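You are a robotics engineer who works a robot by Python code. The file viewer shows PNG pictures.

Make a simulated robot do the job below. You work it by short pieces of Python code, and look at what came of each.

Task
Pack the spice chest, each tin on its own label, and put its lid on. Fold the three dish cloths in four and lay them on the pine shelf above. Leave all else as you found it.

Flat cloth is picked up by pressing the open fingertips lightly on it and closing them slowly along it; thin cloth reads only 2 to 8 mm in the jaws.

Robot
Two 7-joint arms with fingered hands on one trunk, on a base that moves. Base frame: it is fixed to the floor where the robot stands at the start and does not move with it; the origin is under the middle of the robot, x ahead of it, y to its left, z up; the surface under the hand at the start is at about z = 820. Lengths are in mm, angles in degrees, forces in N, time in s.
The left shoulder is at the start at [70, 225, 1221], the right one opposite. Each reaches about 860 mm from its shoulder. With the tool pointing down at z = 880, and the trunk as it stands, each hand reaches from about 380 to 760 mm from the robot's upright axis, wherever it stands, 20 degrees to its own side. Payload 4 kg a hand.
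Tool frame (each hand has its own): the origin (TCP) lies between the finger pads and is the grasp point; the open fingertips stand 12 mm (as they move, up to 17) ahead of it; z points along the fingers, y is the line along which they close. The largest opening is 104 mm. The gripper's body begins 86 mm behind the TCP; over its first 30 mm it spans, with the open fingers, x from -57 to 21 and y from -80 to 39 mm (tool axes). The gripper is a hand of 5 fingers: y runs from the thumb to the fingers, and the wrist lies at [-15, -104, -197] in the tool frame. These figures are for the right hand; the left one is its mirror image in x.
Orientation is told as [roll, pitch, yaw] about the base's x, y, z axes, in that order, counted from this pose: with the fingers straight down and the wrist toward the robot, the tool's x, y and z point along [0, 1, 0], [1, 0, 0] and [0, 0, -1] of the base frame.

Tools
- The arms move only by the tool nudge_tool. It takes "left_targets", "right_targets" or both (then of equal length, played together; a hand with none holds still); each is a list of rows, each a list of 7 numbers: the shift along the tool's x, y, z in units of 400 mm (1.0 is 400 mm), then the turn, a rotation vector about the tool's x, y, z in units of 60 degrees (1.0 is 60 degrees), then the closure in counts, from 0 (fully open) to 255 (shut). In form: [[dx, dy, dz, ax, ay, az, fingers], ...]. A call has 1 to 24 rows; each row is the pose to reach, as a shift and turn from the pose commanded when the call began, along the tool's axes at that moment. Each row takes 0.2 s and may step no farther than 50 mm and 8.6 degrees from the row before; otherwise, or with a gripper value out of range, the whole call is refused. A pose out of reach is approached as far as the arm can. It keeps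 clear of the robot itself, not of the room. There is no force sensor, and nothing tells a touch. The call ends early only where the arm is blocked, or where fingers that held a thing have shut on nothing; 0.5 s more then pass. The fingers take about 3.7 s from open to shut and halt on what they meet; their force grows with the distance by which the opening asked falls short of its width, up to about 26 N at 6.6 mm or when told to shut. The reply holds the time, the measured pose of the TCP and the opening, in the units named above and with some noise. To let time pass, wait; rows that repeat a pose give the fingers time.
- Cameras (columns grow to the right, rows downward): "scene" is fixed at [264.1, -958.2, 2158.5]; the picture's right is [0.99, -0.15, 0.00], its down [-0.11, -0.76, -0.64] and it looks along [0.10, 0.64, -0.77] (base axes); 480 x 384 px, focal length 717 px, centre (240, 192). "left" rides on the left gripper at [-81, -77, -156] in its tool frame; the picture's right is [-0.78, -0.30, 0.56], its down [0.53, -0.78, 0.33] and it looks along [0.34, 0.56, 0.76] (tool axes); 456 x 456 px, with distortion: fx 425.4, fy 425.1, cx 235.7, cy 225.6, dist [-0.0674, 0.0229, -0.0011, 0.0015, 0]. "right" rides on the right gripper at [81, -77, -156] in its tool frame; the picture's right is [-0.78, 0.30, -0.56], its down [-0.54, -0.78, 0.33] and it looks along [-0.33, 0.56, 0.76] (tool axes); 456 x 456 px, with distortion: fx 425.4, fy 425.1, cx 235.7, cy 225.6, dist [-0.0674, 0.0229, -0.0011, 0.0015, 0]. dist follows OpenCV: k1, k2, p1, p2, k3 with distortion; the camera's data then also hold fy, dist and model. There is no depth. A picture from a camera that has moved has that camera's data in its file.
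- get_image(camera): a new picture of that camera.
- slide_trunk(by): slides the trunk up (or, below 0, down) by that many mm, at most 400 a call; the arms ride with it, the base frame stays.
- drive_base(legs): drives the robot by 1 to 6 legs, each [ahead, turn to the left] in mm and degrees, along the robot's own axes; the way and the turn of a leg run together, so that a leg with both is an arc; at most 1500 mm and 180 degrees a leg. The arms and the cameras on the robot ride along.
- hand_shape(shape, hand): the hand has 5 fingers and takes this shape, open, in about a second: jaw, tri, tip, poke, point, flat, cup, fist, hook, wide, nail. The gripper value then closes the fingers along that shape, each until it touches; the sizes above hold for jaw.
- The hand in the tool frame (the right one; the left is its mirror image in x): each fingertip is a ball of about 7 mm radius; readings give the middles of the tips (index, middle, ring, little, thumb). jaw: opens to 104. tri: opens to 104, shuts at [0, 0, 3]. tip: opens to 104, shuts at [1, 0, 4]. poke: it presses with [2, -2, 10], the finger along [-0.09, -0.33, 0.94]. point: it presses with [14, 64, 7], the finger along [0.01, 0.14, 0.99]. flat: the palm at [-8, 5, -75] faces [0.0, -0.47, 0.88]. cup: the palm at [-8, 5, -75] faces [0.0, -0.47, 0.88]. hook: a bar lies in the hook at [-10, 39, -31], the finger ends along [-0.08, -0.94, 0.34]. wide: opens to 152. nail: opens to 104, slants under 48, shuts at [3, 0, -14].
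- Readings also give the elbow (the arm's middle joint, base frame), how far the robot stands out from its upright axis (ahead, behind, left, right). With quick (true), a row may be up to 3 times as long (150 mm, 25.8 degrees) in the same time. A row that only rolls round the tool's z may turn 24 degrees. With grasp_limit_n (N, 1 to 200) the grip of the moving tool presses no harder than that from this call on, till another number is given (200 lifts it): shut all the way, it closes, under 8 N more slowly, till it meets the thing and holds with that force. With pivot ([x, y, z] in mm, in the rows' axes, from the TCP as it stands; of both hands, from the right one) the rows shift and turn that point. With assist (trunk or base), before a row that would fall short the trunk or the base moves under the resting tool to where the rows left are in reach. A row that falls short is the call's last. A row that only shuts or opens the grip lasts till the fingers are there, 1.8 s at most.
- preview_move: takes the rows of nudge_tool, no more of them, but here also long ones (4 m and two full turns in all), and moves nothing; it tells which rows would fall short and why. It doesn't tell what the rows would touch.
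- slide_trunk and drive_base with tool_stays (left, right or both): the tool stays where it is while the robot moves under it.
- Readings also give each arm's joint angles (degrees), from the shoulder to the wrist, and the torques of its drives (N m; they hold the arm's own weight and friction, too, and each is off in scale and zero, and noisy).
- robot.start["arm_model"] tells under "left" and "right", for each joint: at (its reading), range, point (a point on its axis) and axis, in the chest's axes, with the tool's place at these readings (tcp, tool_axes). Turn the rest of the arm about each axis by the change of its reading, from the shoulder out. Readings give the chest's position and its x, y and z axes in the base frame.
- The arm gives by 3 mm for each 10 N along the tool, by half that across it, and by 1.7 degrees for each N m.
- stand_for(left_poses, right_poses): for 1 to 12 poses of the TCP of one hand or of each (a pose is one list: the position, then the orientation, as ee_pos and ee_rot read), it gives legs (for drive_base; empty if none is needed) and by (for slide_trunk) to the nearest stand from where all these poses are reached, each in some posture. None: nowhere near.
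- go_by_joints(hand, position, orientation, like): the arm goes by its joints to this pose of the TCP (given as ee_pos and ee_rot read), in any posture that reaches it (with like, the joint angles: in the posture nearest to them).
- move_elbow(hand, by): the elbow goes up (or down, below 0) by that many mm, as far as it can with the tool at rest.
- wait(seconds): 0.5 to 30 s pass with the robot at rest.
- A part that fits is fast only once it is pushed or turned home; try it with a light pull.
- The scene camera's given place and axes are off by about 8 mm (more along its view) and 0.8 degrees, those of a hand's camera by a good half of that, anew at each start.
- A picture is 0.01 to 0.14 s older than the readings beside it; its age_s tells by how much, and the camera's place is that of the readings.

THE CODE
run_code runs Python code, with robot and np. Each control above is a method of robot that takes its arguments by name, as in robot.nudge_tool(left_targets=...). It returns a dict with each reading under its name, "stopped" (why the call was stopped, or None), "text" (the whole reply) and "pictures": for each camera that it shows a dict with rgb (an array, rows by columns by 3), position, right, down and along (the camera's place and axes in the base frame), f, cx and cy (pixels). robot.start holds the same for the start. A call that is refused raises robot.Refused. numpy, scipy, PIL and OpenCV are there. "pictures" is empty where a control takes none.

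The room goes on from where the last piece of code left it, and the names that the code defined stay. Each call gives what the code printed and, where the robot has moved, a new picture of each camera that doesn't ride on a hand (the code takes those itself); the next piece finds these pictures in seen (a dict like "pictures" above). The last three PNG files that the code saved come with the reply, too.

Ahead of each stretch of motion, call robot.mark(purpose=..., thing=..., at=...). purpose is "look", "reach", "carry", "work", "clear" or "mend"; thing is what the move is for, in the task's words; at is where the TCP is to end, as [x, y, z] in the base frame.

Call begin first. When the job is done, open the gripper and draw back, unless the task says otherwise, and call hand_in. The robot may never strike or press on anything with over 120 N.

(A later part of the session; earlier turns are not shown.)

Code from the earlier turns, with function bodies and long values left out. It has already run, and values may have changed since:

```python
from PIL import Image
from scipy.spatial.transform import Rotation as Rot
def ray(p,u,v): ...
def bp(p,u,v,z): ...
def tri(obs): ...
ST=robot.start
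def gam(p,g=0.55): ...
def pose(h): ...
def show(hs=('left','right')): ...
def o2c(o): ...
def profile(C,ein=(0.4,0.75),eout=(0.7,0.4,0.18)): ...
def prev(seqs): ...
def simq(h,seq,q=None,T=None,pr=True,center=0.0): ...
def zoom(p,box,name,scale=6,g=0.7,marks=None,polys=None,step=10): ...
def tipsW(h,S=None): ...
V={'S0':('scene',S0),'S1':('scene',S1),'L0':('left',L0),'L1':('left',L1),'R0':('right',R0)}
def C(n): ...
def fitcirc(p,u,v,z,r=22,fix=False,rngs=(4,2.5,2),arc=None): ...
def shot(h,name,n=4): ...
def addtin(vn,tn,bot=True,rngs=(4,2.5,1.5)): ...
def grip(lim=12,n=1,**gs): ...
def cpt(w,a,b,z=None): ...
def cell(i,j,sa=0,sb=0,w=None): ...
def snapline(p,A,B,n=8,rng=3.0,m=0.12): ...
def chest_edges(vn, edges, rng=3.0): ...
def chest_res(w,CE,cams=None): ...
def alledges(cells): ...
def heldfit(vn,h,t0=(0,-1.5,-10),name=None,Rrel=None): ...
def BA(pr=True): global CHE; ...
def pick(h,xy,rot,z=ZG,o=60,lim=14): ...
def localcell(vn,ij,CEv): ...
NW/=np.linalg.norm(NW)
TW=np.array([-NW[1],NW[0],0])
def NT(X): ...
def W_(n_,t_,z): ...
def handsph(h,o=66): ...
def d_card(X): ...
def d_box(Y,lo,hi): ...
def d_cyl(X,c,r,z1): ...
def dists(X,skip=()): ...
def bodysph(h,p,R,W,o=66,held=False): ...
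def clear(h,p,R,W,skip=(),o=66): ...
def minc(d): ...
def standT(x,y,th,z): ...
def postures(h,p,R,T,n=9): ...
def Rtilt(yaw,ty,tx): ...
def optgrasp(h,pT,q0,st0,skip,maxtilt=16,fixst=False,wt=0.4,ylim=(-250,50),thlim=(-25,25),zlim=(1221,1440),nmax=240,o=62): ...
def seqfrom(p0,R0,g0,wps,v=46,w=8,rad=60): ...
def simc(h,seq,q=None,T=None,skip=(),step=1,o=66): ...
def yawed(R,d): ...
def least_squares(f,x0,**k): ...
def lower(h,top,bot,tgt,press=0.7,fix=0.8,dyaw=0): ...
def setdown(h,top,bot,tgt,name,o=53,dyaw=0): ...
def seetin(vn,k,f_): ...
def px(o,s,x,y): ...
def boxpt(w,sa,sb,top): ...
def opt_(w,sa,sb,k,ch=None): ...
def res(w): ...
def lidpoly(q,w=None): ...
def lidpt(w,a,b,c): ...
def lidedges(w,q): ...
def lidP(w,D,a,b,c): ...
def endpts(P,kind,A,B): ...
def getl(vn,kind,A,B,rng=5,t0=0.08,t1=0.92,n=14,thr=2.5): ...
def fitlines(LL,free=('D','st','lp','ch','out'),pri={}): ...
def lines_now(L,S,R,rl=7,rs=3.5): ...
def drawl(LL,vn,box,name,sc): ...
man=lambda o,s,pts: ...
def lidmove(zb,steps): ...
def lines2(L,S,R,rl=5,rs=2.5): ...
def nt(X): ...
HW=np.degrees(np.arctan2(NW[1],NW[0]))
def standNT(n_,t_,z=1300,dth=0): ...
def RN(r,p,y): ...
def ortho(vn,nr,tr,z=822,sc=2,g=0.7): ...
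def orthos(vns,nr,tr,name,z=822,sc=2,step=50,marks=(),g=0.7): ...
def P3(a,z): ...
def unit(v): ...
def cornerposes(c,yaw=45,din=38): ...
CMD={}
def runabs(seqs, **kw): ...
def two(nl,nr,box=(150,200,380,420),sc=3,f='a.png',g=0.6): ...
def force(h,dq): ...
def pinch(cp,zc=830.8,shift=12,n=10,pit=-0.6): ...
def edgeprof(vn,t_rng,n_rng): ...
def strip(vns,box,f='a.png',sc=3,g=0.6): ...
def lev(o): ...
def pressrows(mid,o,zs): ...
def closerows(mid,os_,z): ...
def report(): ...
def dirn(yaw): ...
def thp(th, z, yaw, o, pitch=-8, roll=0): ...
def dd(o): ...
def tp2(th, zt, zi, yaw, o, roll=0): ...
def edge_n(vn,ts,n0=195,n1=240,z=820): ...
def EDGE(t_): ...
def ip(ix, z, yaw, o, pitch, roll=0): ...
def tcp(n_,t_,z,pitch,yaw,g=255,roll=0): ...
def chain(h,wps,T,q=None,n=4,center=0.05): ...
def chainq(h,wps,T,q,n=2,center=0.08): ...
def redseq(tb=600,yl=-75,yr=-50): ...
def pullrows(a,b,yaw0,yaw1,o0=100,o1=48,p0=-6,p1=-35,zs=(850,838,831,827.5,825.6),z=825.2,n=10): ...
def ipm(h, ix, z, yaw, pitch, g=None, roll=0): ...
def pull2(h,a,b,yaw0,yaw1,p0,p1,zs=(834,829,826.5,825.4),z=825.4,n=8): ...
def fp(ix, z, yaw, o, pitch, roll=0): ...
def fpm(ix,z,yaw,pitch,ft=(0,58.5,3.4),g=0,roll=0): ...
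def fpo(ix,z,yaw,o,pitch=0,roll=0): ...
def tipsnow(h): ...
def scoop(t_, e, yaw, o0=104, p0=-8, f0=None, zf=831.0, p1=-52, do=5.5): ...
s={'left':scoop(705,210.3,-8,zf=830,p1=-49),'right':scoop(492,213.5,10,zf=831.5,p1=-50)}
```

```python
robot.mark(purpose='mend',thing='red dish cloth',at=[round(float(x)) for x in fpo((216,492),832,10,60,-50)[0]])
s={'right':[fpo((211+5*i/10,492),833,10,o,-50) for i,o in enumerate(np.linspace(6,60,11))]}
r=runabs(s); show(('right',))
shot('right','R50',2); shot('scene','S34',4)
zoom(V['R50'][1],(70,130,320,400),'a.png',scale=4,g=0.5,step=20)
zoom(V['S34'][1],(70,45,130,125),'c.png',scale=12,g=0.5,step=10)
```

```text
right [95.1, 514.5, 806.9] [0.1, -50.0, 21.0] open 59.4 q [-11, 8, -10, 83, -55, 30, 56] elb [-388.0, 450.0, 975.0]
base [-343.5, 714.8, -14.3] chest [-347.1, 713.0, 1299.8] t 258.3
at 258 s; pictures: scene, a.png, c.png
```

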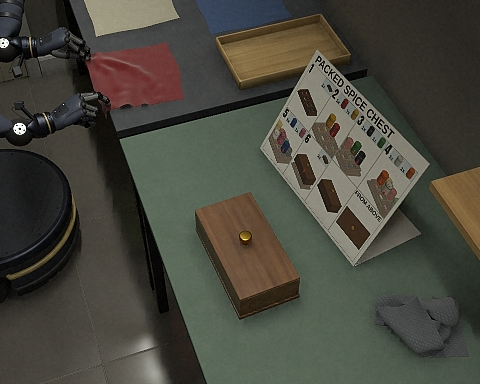

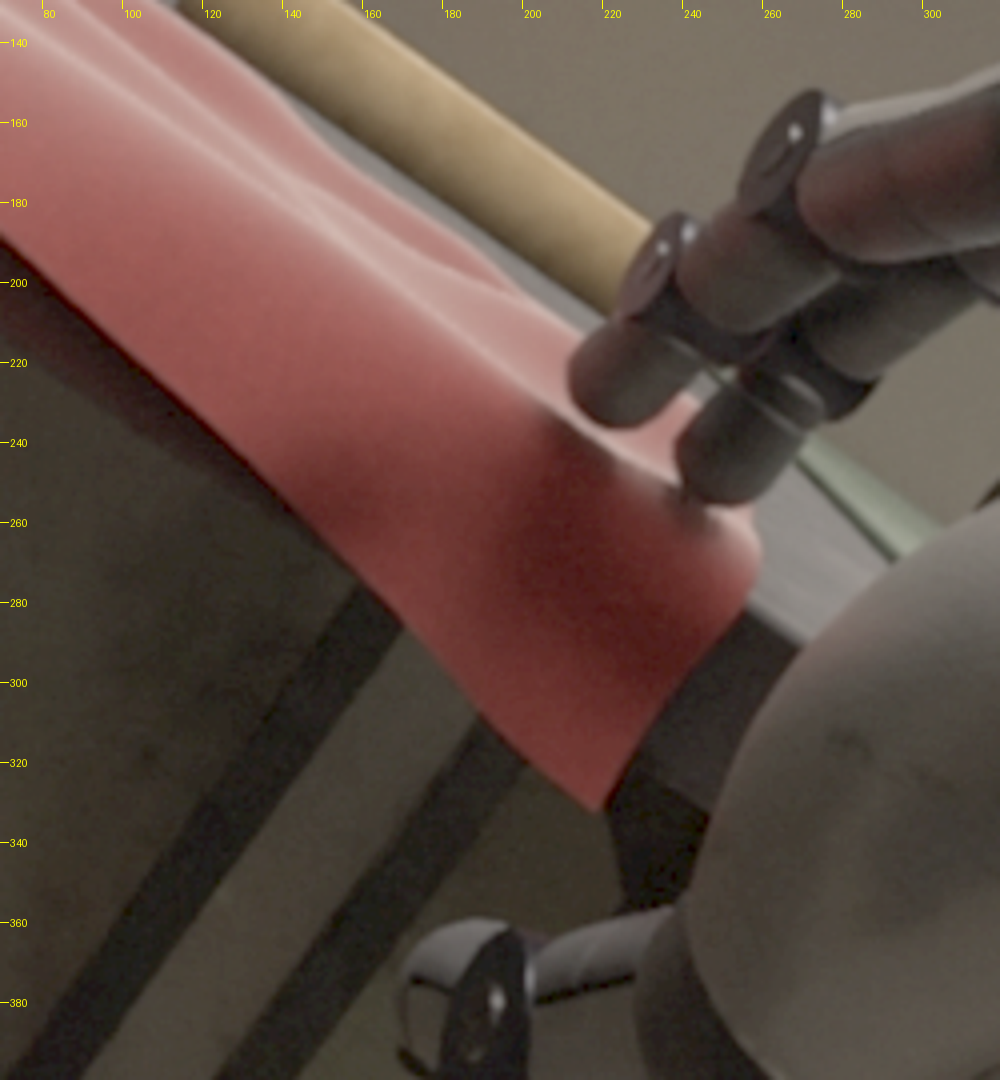

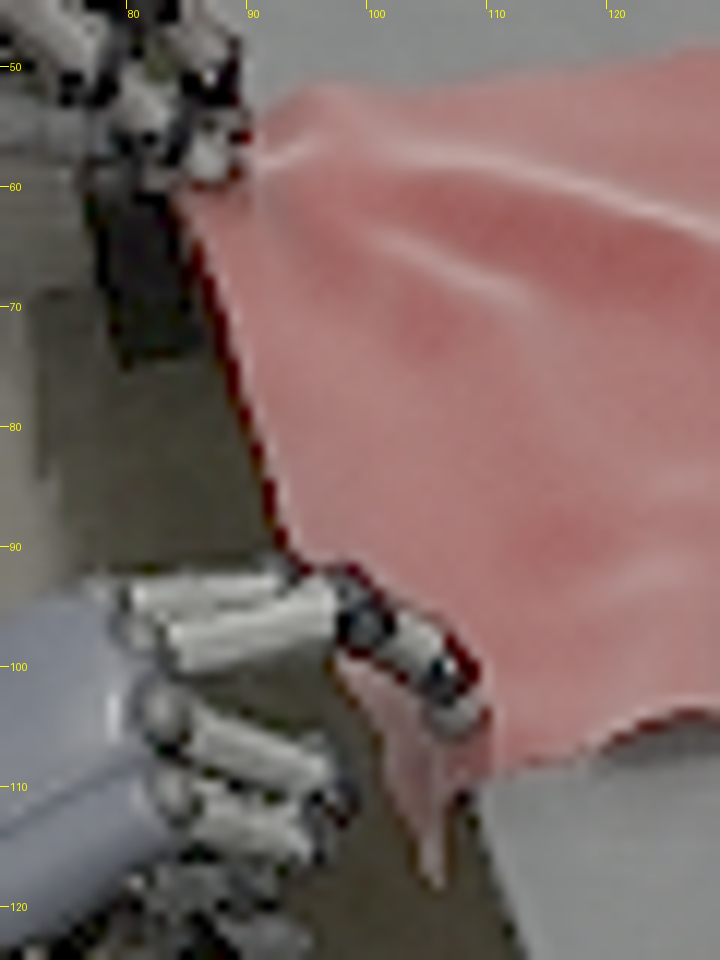

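```python
X,e=tri([(C('R50'),218.5,332),(C('S34'),105.8,118.5)]); print(NT(X).round(1),np.round(e,1))
p=C('R50'); print(NT(p['position']).round())
def onplane_n(p,u,v,n_):
    o,d=ray(p,u,v); return NT(o+d*(n_-o@NW)/(d@NW))[0].round(1)
def onplane_t(p,u,v,t_):
    o,d=ray(p,u,v); return NT(o+d*(t_-o@TW)/(d@TW))[0].round(1)
print('slab lower edge',onplane_n(p,243,333,213.5),onplane_n(p,90,219,212.5),'upper',onplane_n(p,265,288,213.5))
for uv in [(218.5,332),(228,316),(243,296),(256,279),(259.5,270),(257,259)]: print('side edge',onplane_t(p,*uv,472.5))
for uv in [(190,309),(160,274),(120,233),(80,196)]: print('near edge',[onplane_n(p,*uv,n_).tolist() for n_ in (195,203)])
```

```text
[[205.4 475.  788.4]] [2.1 2.1]
[[  8. 532. 846.]]
slab lower edge [213.5 460.3 790.7] [212.5 554.9 796.5] upper [213.5 465.1 816.4]
side edge [208.7 472.5 785.6]
side edge [212.  472.5 794.3]
side edge [211.5 472.5 807.1]
side edge [210.7 472.5 818. ]
side edge [215.2 472.5 822.2]
side edge [232.  472.5 824.4]
near edge [[195.0, 493.9, 791.6], [203.0, 492.2, 789.3]]
near edge [[195.0, 514.3, 797.6], [203.0, 513.5, 795.5]]
near edge [[195.0, 539.0, 803.0], [203.0, 539.3, 801.2]]
near edge [[195.0, 561.9, 806.7], [203.0, 563.1, 805.0]]
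at 258 s; pictures: none, as the robot has not moved
```

```python
for vn,nlow,t_ in [('R46',202,540),('R47',189,520),('R48',189,520),('L62',202,680),('L63',185.5,680)]:
    c=NT(C(vn)['position'])[0]; zz=821 if vn in('R46','L62') else 820; e=213 if vn[0]=='R' else 210.3
    print(vn,c.round(),'slab underside z',round(c[2]+(zz-c[2])*(e-c[0])/(nlow-c[0]),1))
def thq(th,z,yaw,o,pitch):
    R=RN(0,pitch,yaw); return (P3(th,z)-R@np.array([0,-(o/2+7.5),2.5]),R,o2c(o))
zoom(V['R50'][1],(0,0,456,456),'a.png',scale=2,g=0.4,step=0)
```

```text
R46 [ 101.  546. 1020.] slab underside z 799.3
R47 [ 47. 540. 966.] slab underside z 795.4
R48 [ 46. 538. 965.] slab underside z 795.6
L62 [ 130.  643. 1021.] slab underside z 797.9
L63 [ 49. 649. 965.] slab underside z 793.6
at 258 s; pictures: a.png
```

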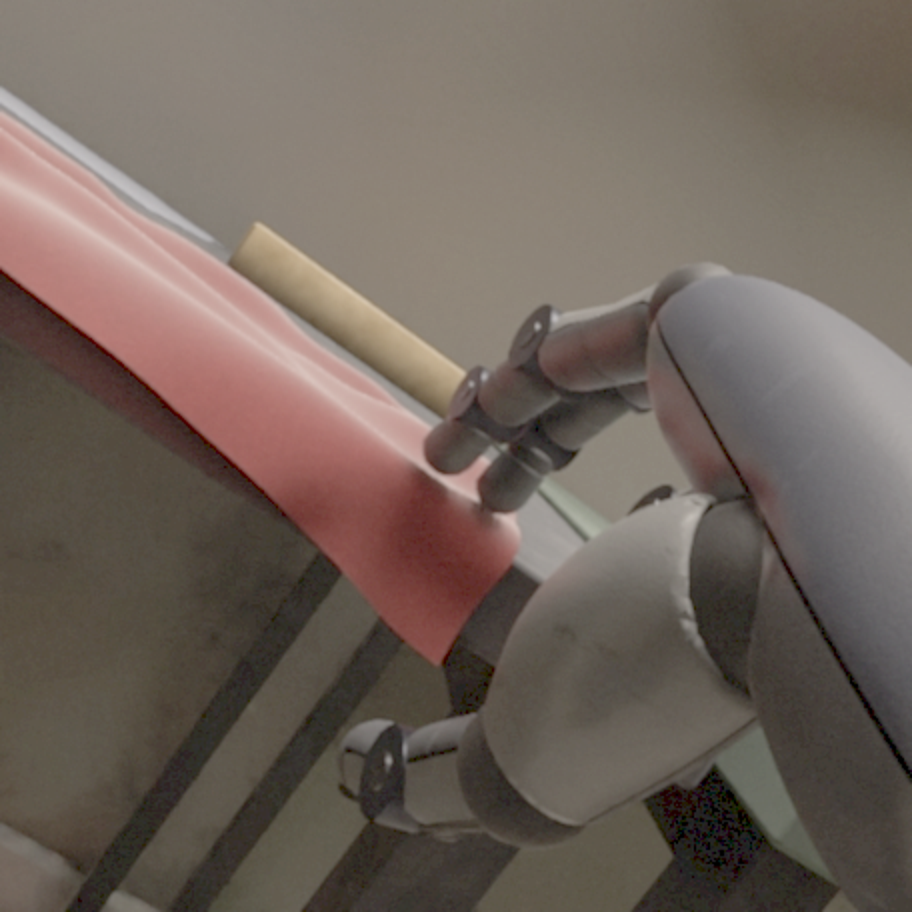

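```python
P=[(178,773,60),(195,773,60),(209,773,60),(214,777,56),(213,781,51),(208,785,46),(203,790,40.5),(200,794,35),(198,798,29.5),(197,802,24),(197,806,18.5),(197,810,13),(198,815,7.5),(199,819,2),(199.5,821,0)]
s={'right':[thq((n_,491),z,10,o,-50) for n_,z,o in P]}
print(prev(s)); print([NT(p+R@[0,(104*(1-g/255)/2+7),3.6])[0,[0,2]].round().tolist() for p,R,g in s['right']])
robot.mark(purpose='mend',thing='red dish cloth',at=[round(float(x)) for x in s['right'][-1][0]])
r=runabs(s); show(('right',))
h='right'; print(h,ST[h+'_fingertips'],NT(tipsW(h)[[0,1,4]]).round(1).tolist(),CMD[h][0].round(1))
shot('right','R51',2); shot('scene','S35',4)
zoom(V['R51'][1],(70,130,320,400),'a.png',scale=4,g=0.5,step=20)
zoom(V['S35'][1],(70,45,130,125),'c.png',scale=12,g=0.5,step=10)
```

```text
every row is in reach
[[226.0, 829.0], [243.0, 829.0], [257.0, 829.0], [259.0, 830.0], [255.0, 830.0], [247.0, 831.0], [239.0, 831.0], [232.0, 831.0], [227.0, 831.0], [222.0, 831.0], [219.0, 831.0], [215.0, 830.0], [213.0, 831.0], [210.0, 831.0], [210.0, 831.0]]
right [106.5, 520.8, 828.2] [0.1, -50.0, 21.0] open 0.0 q [-10, 10, -13, 87, -56, 25, 60] elb [-386.0, 438.0, 976.0]
base [-343.5, 714.8, -14.3] chest [-347.0, 713.1, 1299.8] t 261.8
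right [[10.1, 3.0, 3.9], [-8.9, 3.1, 4.7], [-25.3, -7.4, -54.3], [-36.6, -7.8, -61.7], [-0.1, -9.4, 4.3]] [[205.6, 502.3, 828.0], [209.6, 483.7, 827.5], [199.8, 490.9, 818.2]] [106.3 520.8 828.4]
at 263 s; pictures: scene, a.png, c.png
```

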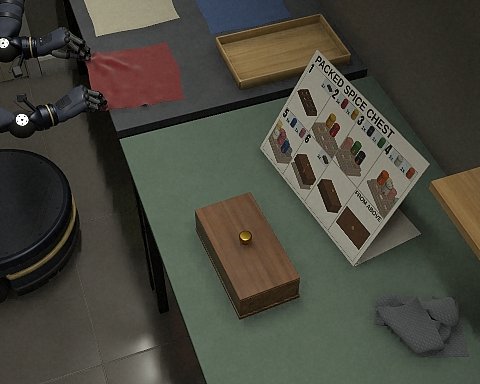

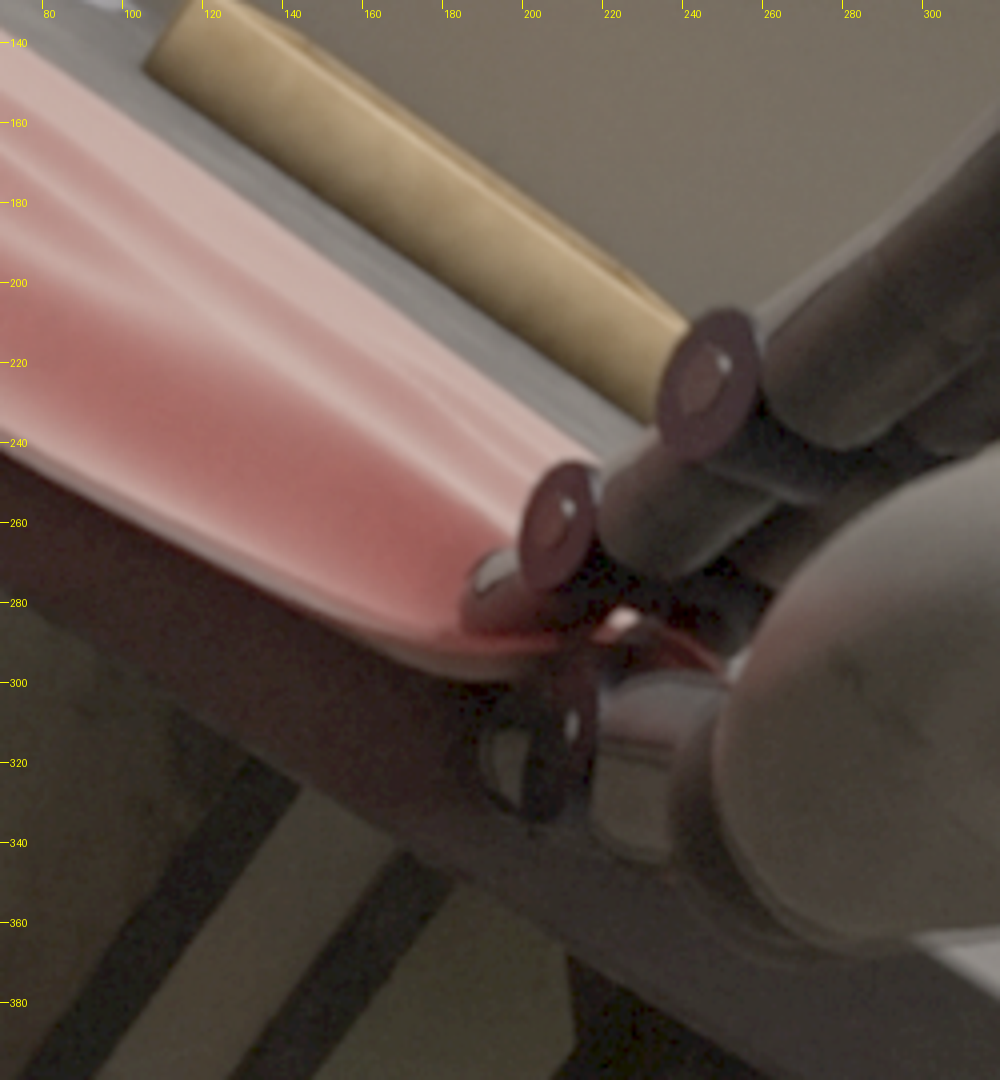

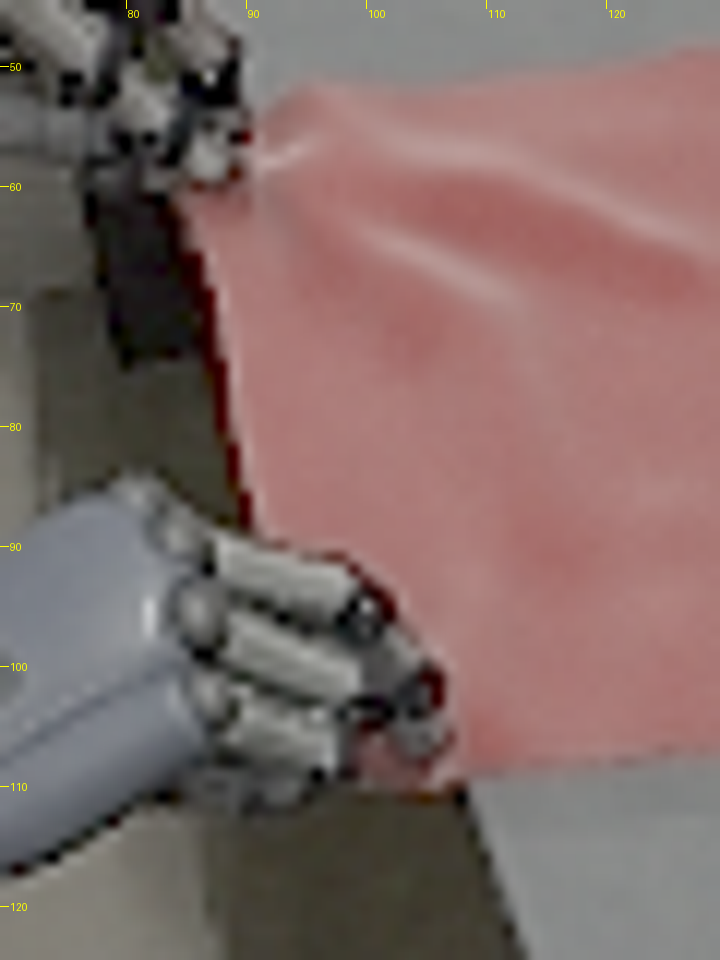

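```python
from scipy.interpolate import PchipInterpolator
def pairpose(k,g=255):
    cn,ct,z,ph,hd,pit,yl,yr=k[:8]; w=np.array([-np.sin(np.radians(ph)),np.cos(np.radians(ph))])*hd; c=np.array([cn,ct]); out={}
    for h,sg,y in (('left',1,yl),('right',-1,yr)):
        R=RN(0,pit,y); out[h]=(P3(c+sg*w,z)-R@np.array([0,-1.5,4.]),R,g)
    return out
def pairrows(keys,v=30,w=6.5,ein=(0.35,0.7),eout=(0.7,0.4,0.18),g=255):
    K=np.array(keys,float); L=[0]
    def dist(a,b):
        A,B=pairpose(a),pairpose(b); return max(max(np.linalg.norm(A[h][0]-B[h][0])/v,np.degrees(Rot.from_matrix(A[h][1]@B[h][1].T).magnitude())/w) for h in A)
    for a,b in zip(K[:-1],K[1:]): L.append(L[-1]+max(dist(a,b),1e-3))
    f=PchipInterpolator(L,K); u=np.linspace(0,L[-1],200); Kd=f(u); c=np.r_[0,np.cumsum([dist(a,b)+1e-9 for a,b in zip(Kd[:-1],Kd[1:])])]
    fr=profile(c[-1],ein,eout); ks=f(np.interp(fr*c[-1],c,u)); ps=[pairpose(k,g) for k in ks]
    return {h:[p[h] for p in ps] for h in ('left','right')}
def pairnow():
    P={h:NT(pose(h)[0]+pose(h)[1]@np.array([0,-1.5,4.]))[0] for h in ('left','right')}; d=P['left']-P['right']; c=(P['left']+P['right'])/2
    return [c[0],c[1],c[2],np.degrees(np.arctan2(-d[0],d[1])),np.hypot(d[0],d[1])/2,(ST['left_ee_rot'][1]+ST['right_ee_rot'][1])/2,ST['left_ee_rot'][2]-HW,ST['right_ee_rot'][2]-HW]
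k0=pairnow(); print(np.round(k0,1))
for tb,yl,yr,pit in [(590,-78,-50,-22),(575,-78,-55,-22),(590,-78,-50,-10)]:
    keys=[k0,(222,599,885,0,107,-45,-10,8),(275,597,1000,-18,107,-33,-25,-3),(310,tb+3,1075,-55,107,-25,-52,-28),(317,tb,1088,-90,107,pit,yl,yr)]
    s=pairrows(keys); print(len(s['left']),prev(s))
    s2=pairrows(keys+[(317,tb-150,930,-90,107,pit,yl,yr),(317,tb-12,840,-90,107,-15,yl,yr)]); print(prev(s2))
```

```text
[ 2.045e+02  5.989e+02  8.249e+02  1.000e-01  1.071e+02 -4.950e+01
 -8.300e+00  1.020e+01]
19 right hand would fall short: row 17, 18, 19 (row 17: the arm would meet the robot's body; short by 6.0 mm and 2.0 degrees; another posture of the arm reaches the last pose; with assist the robot looks for a place from which the rows are in reach)
right hand would fall short: row 13 (row 13: the arm would meet the robot's body; short by 12.0 mm and 5.0 degrees; another posture of the arm reaches the last pose; with assist the robot looks for a place from which the rows are in reach)
19 right hand would fall short: row 17, 18, 19 (row 17: the arm would meet the robot's body; short by 8.0 mm and 4.0 degrees; another posture of the arm reaches the last pose; with assist the robot looks for a place from which the rows are in reach)
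right hand would fall short: row 13, 14 (row 13: the arm would meet the robot's body; short by 16.0 mm and 7.0 degrees; another posture of the arm reaches the last pose; with assist the robot looks for a place from which the rows are in reach)
19 right hand would fall short: row 16, 17, 18, 19 (row 16: the arm would meet the robot's body; short by 8.0 mm and 4.0 degrees; another posture of the arm reaches the last pose; with assist the robot looks for a place from which the rows are in reach)
right hand would fall short: row 12, 13, 14, 15 (row 12: the arm would meet the robot's body; short by 3.0 mm and 1.0 degrees; another posture of the arm reaches the last pose; with assist the robot looks for a place from which the rows are in reach)
at 263 s; pictures: scene
```

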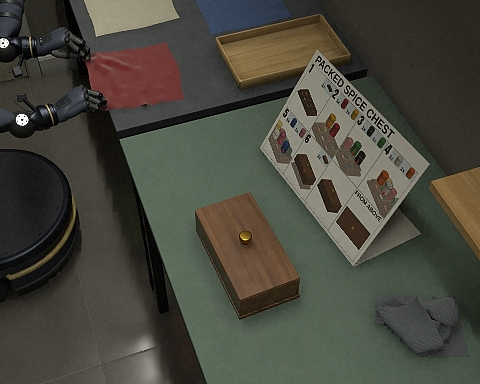

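```python
for tb,yl,yr,pit in [(580,-78,-38,-25),(580,-78,-42,-32),(570,-78,-42,-25),(580,-78,-32,-22)]:
    keys=[k0,(222,599,885,0,107,-45,-10,8),(275,597,1000,-18,107,-36,-25,-1),(310,tb+3,1070,-55,107,pit-3,-52,yr/2),(317,tb,1084,-90,107,pit,yl,yr)]
    s=pairrows(keys); print(tb,yr,pit,len(s['left']),prev(s)[:150])
    s2=pairrows(keys+[(317,tb-150,930,-90,107,-25,yl,-55),(317,tb-12,840,-90,107,-18,yl,-55)]); print('   ',prev(s2)[:200])
```

```text
580 -38 -25 19 every row is in reach
    every row is in reach
580 -42 -32 19 every row is in reach
    every row is in reach
570 -42 -25 19 every row is in reach
    every row is in reach
580 -32 -22 19 every row is in reach
    every row is in reach
at 263 s; pictures: scene
```

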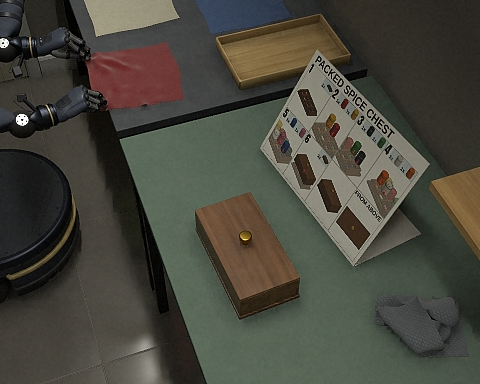

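```python
tb=580
keys=[k0,(222,599,885,0,107,-45,-10,8),(275,597,1000,-18,107,-36,-25,-1),(310,tb+3,1070,-55,107,-32,-52,-21),(317,tb,1084,-90,107,-30,-78,-42)]
s=pairrows(keys)
robot.mark(purpose='work',thing='red dish cloth',at=[round(float(x)) for x in s['right'][-1][0]])
r=runabs(s); show(); print(np.round(pairnow(),1))
shot('left','L66',1); shot('right','R52',1); shot('scene','S36',3)
im=np.hstack([gam(V['L66'][1],0.7)['rgb'],gam(V['R52'][1],0.7)['rgb']]); Image.fromarray(im).resize((im.shape[1]*2,im.shape[0]*2),Image.BICUBIC).save('a.png')
zoom(V['S36'][1],(30,0,230,130),'c.png',scale=7,g=0.6,step=10)
```

```text
left [306.4, 649.3, 1090.7] [0.0, -30.4, -67.3] open 0.0 q [109, 37, -136, 88, 57, 16, 45] elb [77.0, 1031.0, 1373.0]
right [97.1, 611.0, 1088.0] [-0.1, -30.1, -31.1] open 0.0 q [31, -1, -66, 120, -43, -115, 56] elb [-156.0, 460.0, 1022.0]
base [-343.5, 714.8, -14.3] chest [-347.0, 713.4, 1299.7] t 267.2
[ 317.   580.4 1085.1  -90.5  106.2  -30.2  -78.1  -41.9]
at 268 s; pictures: scene, a.png, c.png
```

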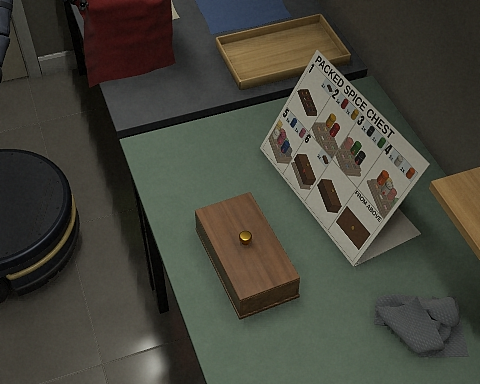

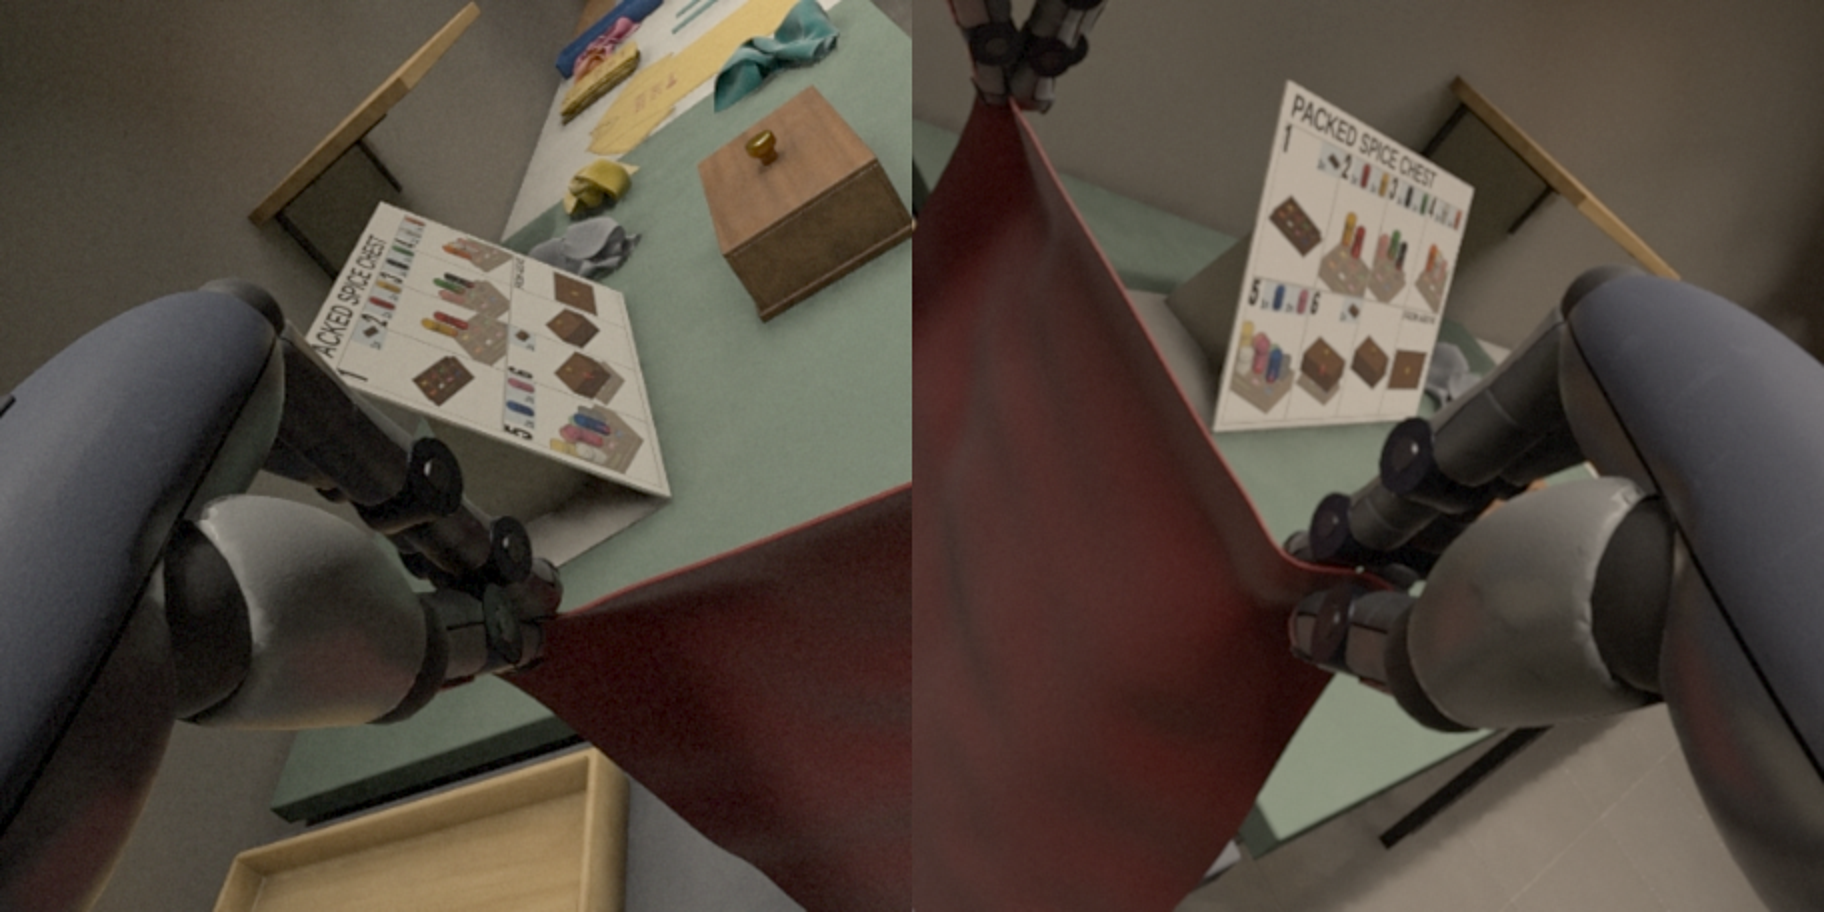

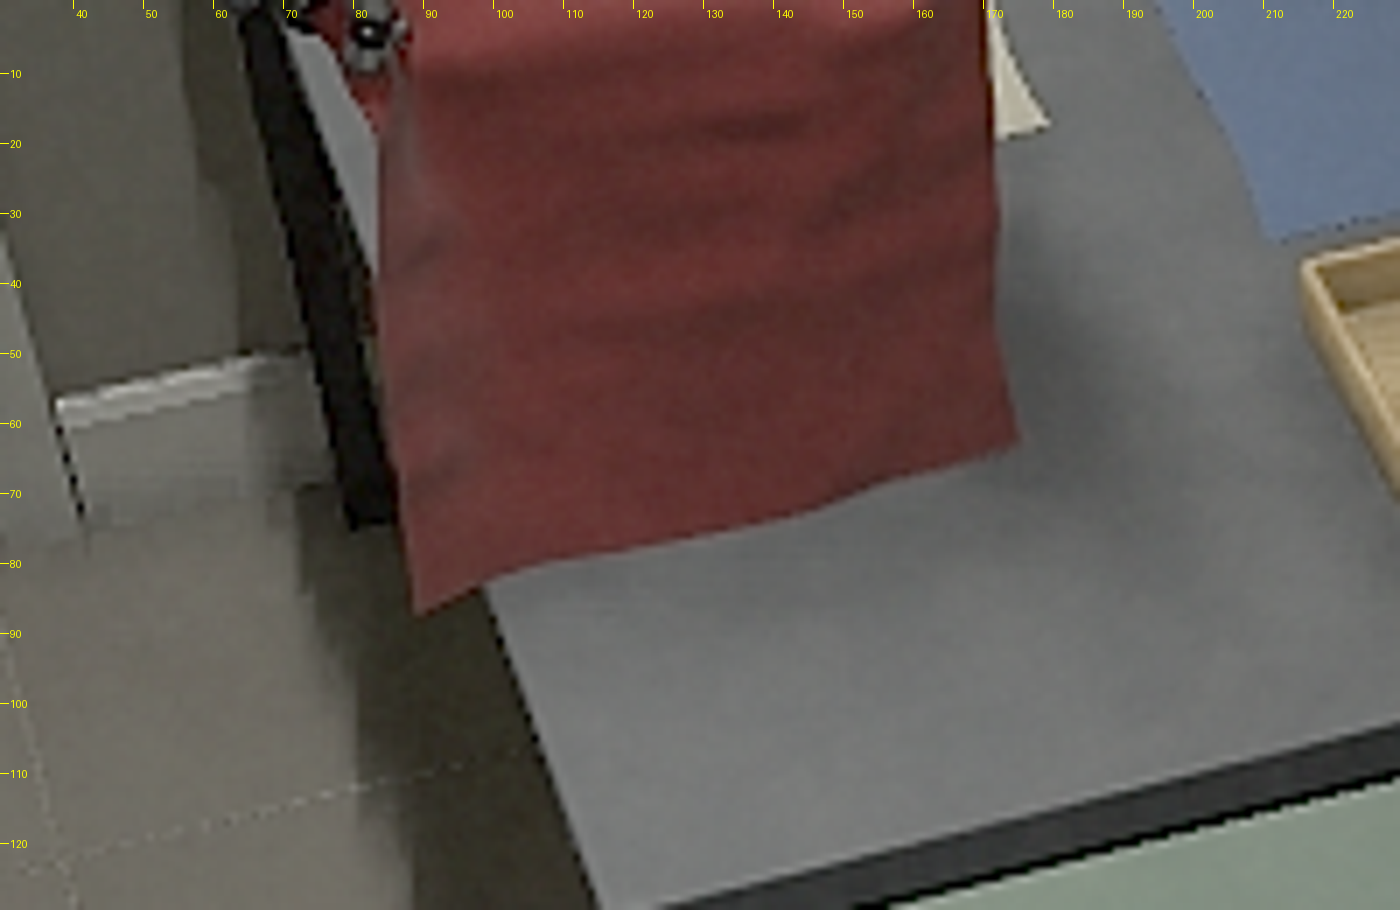

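```python
p=C('S36')
for uv in [(88.6,87.5),(175,62.5)]:
    print([NT(bp(p,*uv,z))[0].round().tolist() for z in (825,835,845)])
pl=C('L66'); pr=C('R52')
# shelf corners in the left picture
for nm,(u,v) in dict(backleft_top=(248/2,216/2),frontleft_top=(398/2,70/2),frontright_top=(473/2,2/2),frontright_bot=(479/2,11/2)).items():
    print(nm,onplane_n(pl,u,v,693),onplane_t(pl,u,v,-292))
print(NT(pl['position']).round())
zoom(V['L66'][1],(110,0,260,130),'a.png',scale=9,g=0.6,step=10)
```

```text
[[185.0, 577.0, 825.0], [184.0, 565.0, 835.0], [184.0, 553.0, 845.0]]
[[442.0, 599.0, 825.0], [439.0, 587.0, 835.0], [436.0, 575.0, 845.0]]
backleft_top [ 693.   139.6 1175.8] [ 979.9 -292.  1167.6]
frontleft_top [ 693.  -298.9 1175.3] [ 690.4 -292.  1175.4]
frontright_top [ 693.  -746.3 1170.7] [ 575.2 -292.  1175.6]
frontright_bot [ 693.  -742.9 1154.6] [ 575.8 -292.  1164.5]
[[ 316.  706. 1186.]]
at 268 s; pictures: a.png
```

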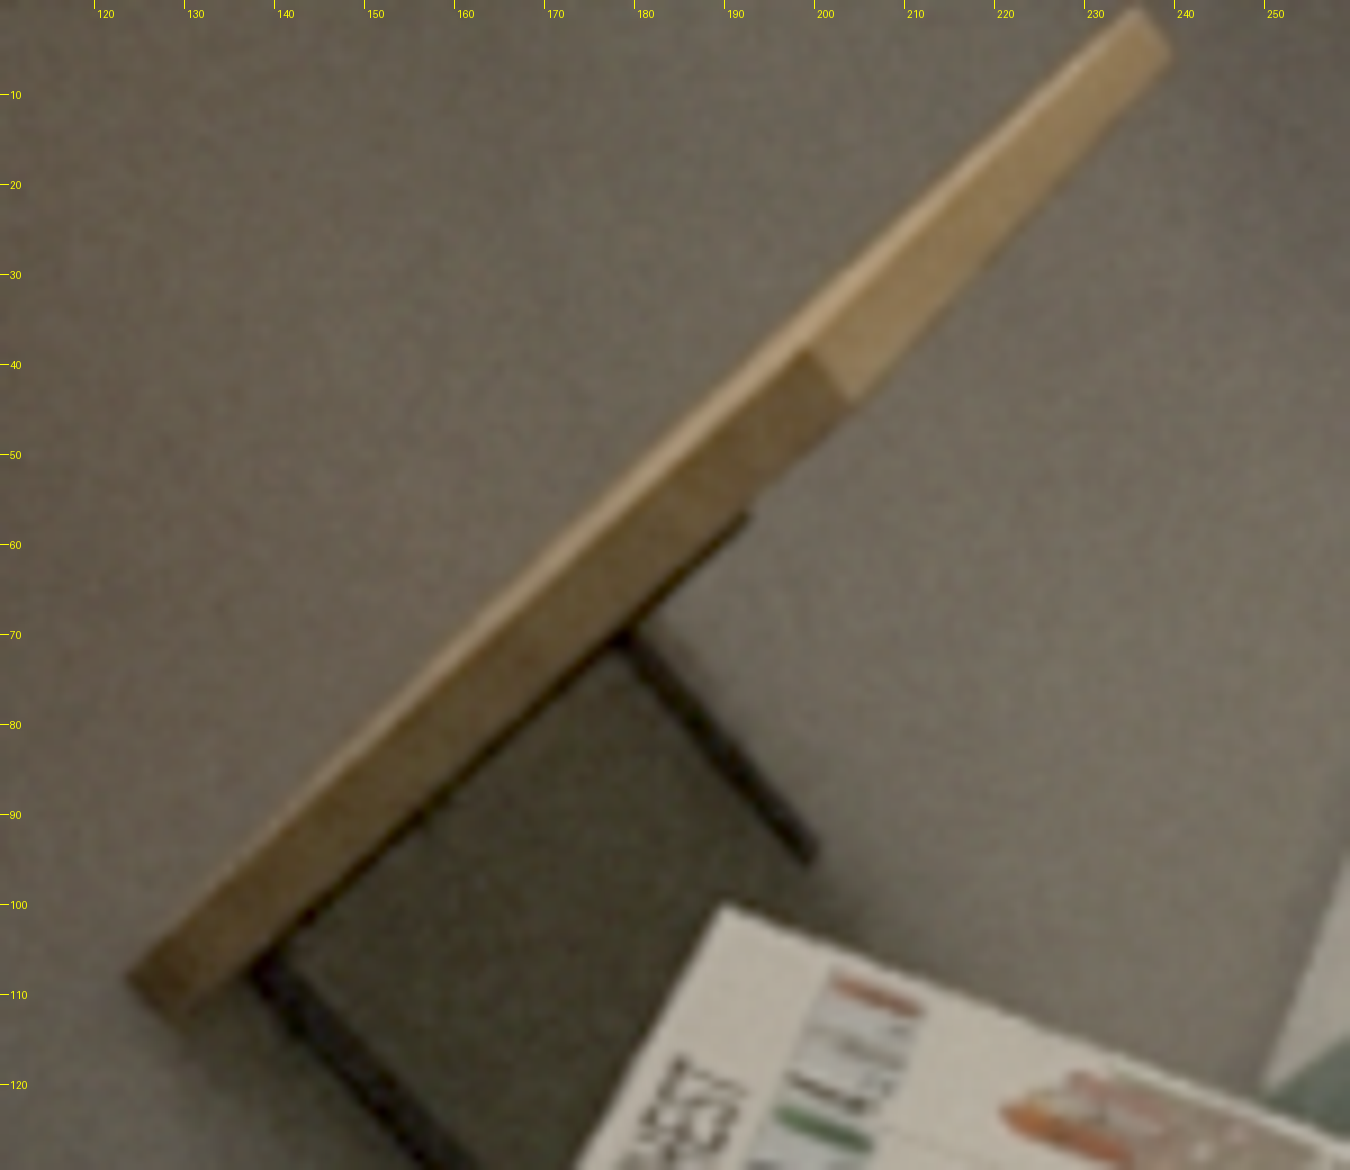

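```python
k0=pairnow(); k0[3]=-90; k0[4]=106.5; k0[2]=1084; k0[0]=317
keys=[k0,(324,573,1068,-90,106.5,-30,-78,-43),(325,500,995,-90,106.5,-28,-78,-50),(325,416,910,-90,106.5,-25,-78,-56)]
s=pairrows(keys,v=24); print(len(s['left']),prev(s))
robot.mark(purpose='work',thing='red dish cloth',at=[round(float(x)) for x in s['right'][-1][0]])
r=runabs(s); show(); print(np.round(pairnow(),1))
shot('left','L67',1); shot('right','R53',1); shot('scene','S37',3)
im=np.hstack([gam(V['L67'][1],0.7)['rgb'],gam(V['R53'][1],0.7)['rgb']]); Image.fromarray(im).resize((im.shape[1]*2,im.shape[0]*2),Image.BICUBIC).save('a.png')
orthos(['S37','L67','R53'],(160,480),(400,640),'c.png',z=821,sc=2.6,step=20)
```

```text
13 every row is in reach
left [345.3, 490.1, 913.8] [0.0, -25.1, -67.2] open 0.0 q [77, 0, -133, 33, 39, 22, 69] elb [82.0, 824.0, 1211.0]
right [137.1, 450.5, 914.3] [-0.4, -25.3, -44.6] open 0.0 q [18, 15, -50, 103, -38, -91, 76] elb [-243.0, 380.0, 998.0]
base [-343.5, 714.8, -14.3] chest [-346.7, 713.0, 1300.2] t 271.5
[325.5 416.2 909.8 -90.1 105.9 -25.2 -78.  -55.4]
at 272 s; pictures: scene, a.png, c.png
```

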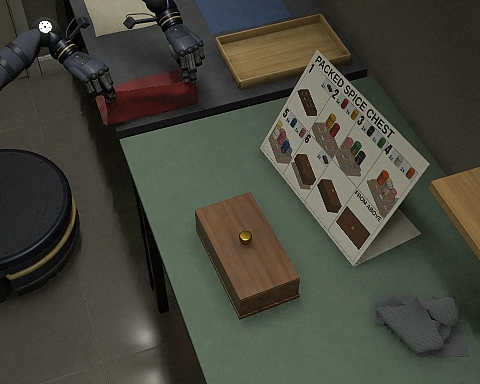

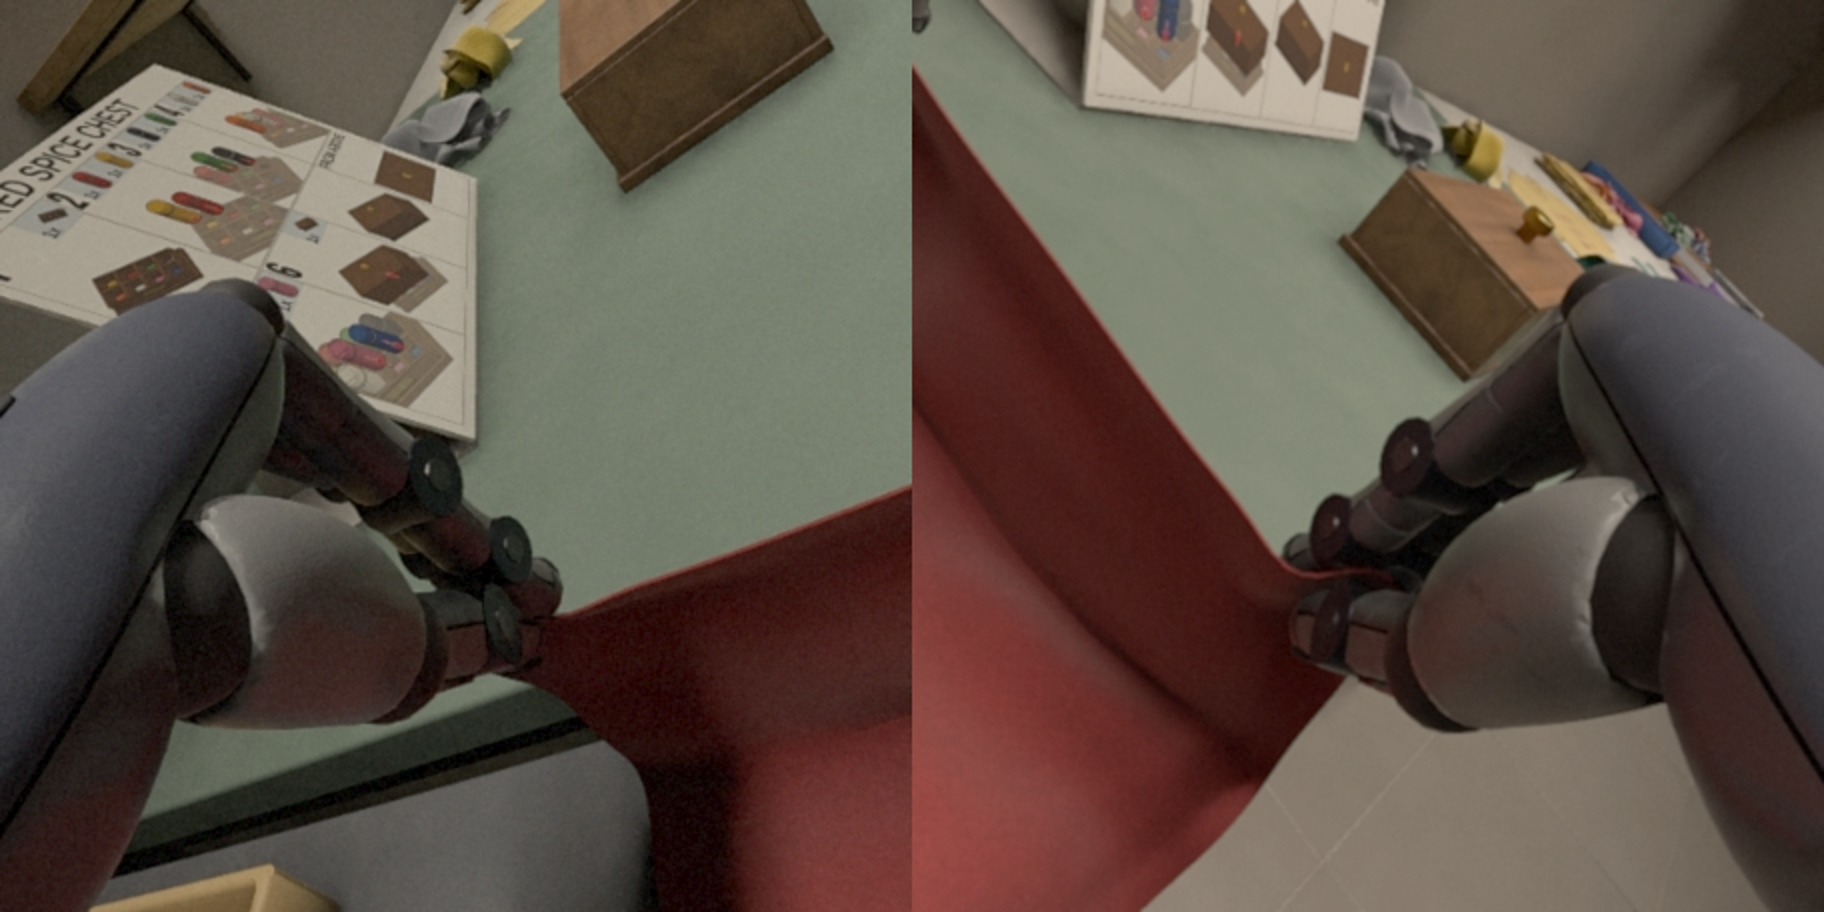

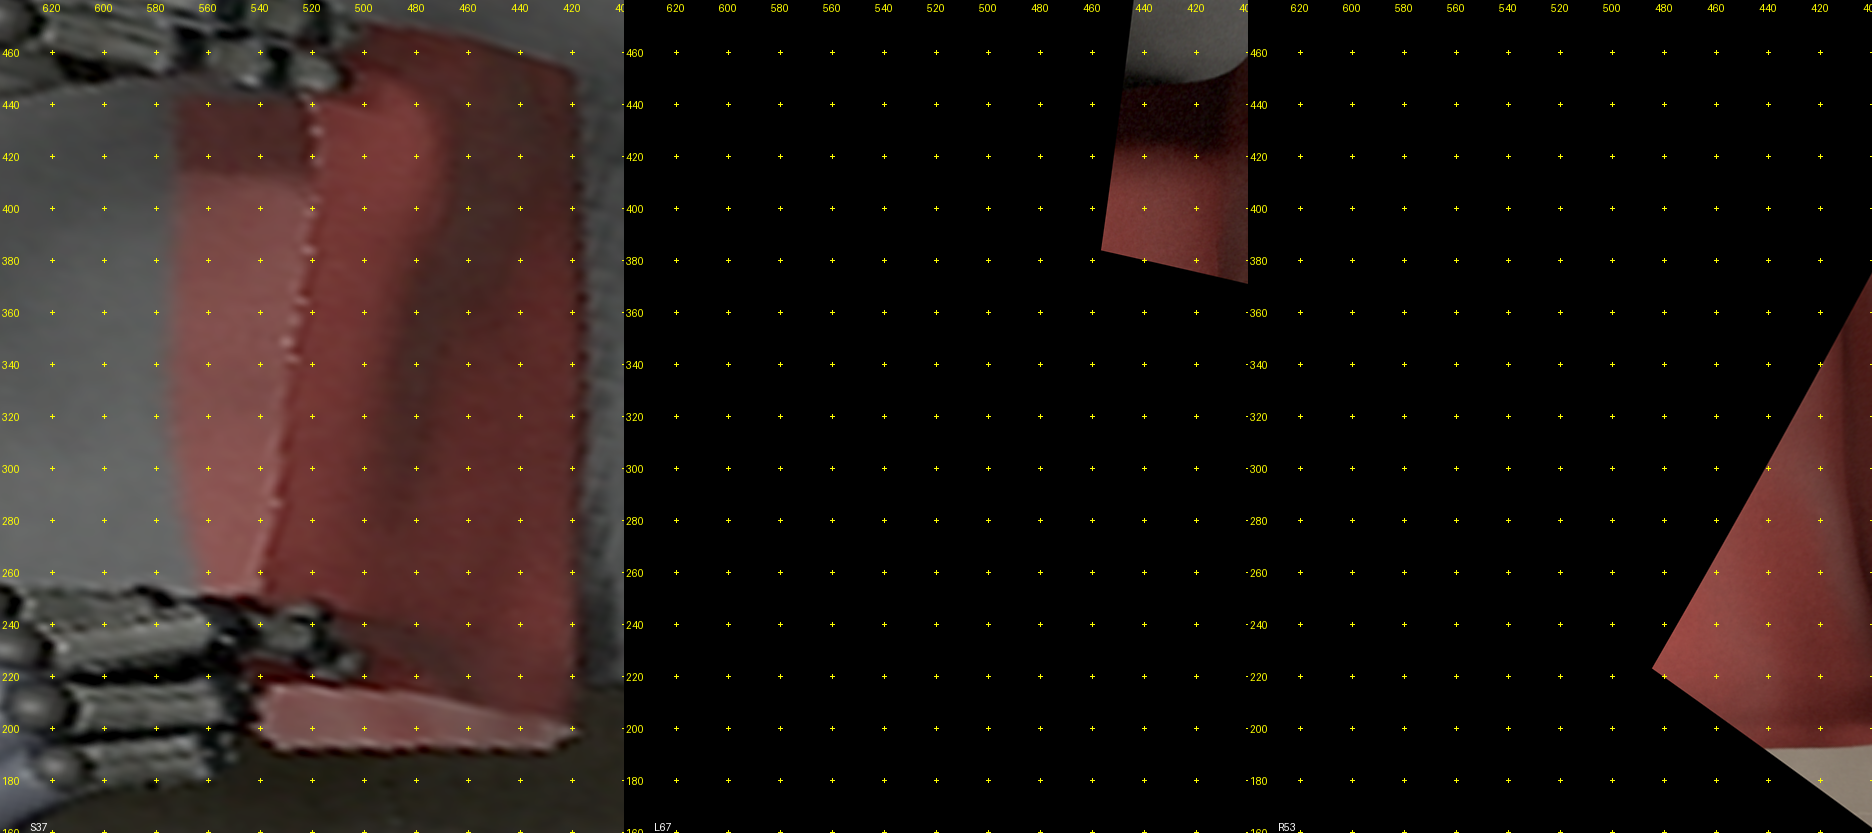

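```python
k0=[325,416,910,-90,106.5,-25,-78,-56]
keys=[k0,(323,465,902,-89,106.5,-24,-78,-57),(320,517,877,-87,106.5,-22,-78,-58),(318,548,846,-85,106.5,-20,-78,-58)]
s=pairrows(keys,v=22); print(len(s['left']),prev(s))
robot.mark(purpose='work',thing='red dish cloth',at=[round(float(x)) for x in s['right'][-1][0]])
r=runabs(s); show(); print(np.round(pairnow(),1))
shot('left','L68',1); shot('right','R54',1); shot('scene','S38',3)
im=np.hstack([gam(V['L68'][1],0.7)['rgb'],gam(V['R54'][1],0.7)['rgb']]); Image.fromarray(im).resize((im.shape[1]*2,im.shape[0]*2),Image.BICUBIC).save('a.png')
orthos(['S38','L68','R54'],(160,480),(400,640),'c.png',z=821,sc=2.6,step=20)
```

```text
10 every row is in reach
left [311.5, 627.1, 850.3] [0.0, -20.0, -67.2] open 0.0 q [73, 23, -121, 56, 29, 16, 58] elb [89.0, 952.0, 1198.0]
right [107.4, 568.7, 850.1] [-0.2, -20.3, -47.1] open 0.0 q [15, 1, -58, 90, -45, -95, 85] elb [-241.0, 467.0, 983.0]
base [-343.5, 714.8, -14.3] chest [-346.9, 712.9, 1299.7] t 274.1
[318.1 547.9 845.9 -84.9 106.2 -20.2 -78.  -57.9]
at 274 s; pictures: scene, a.png, c.png
```

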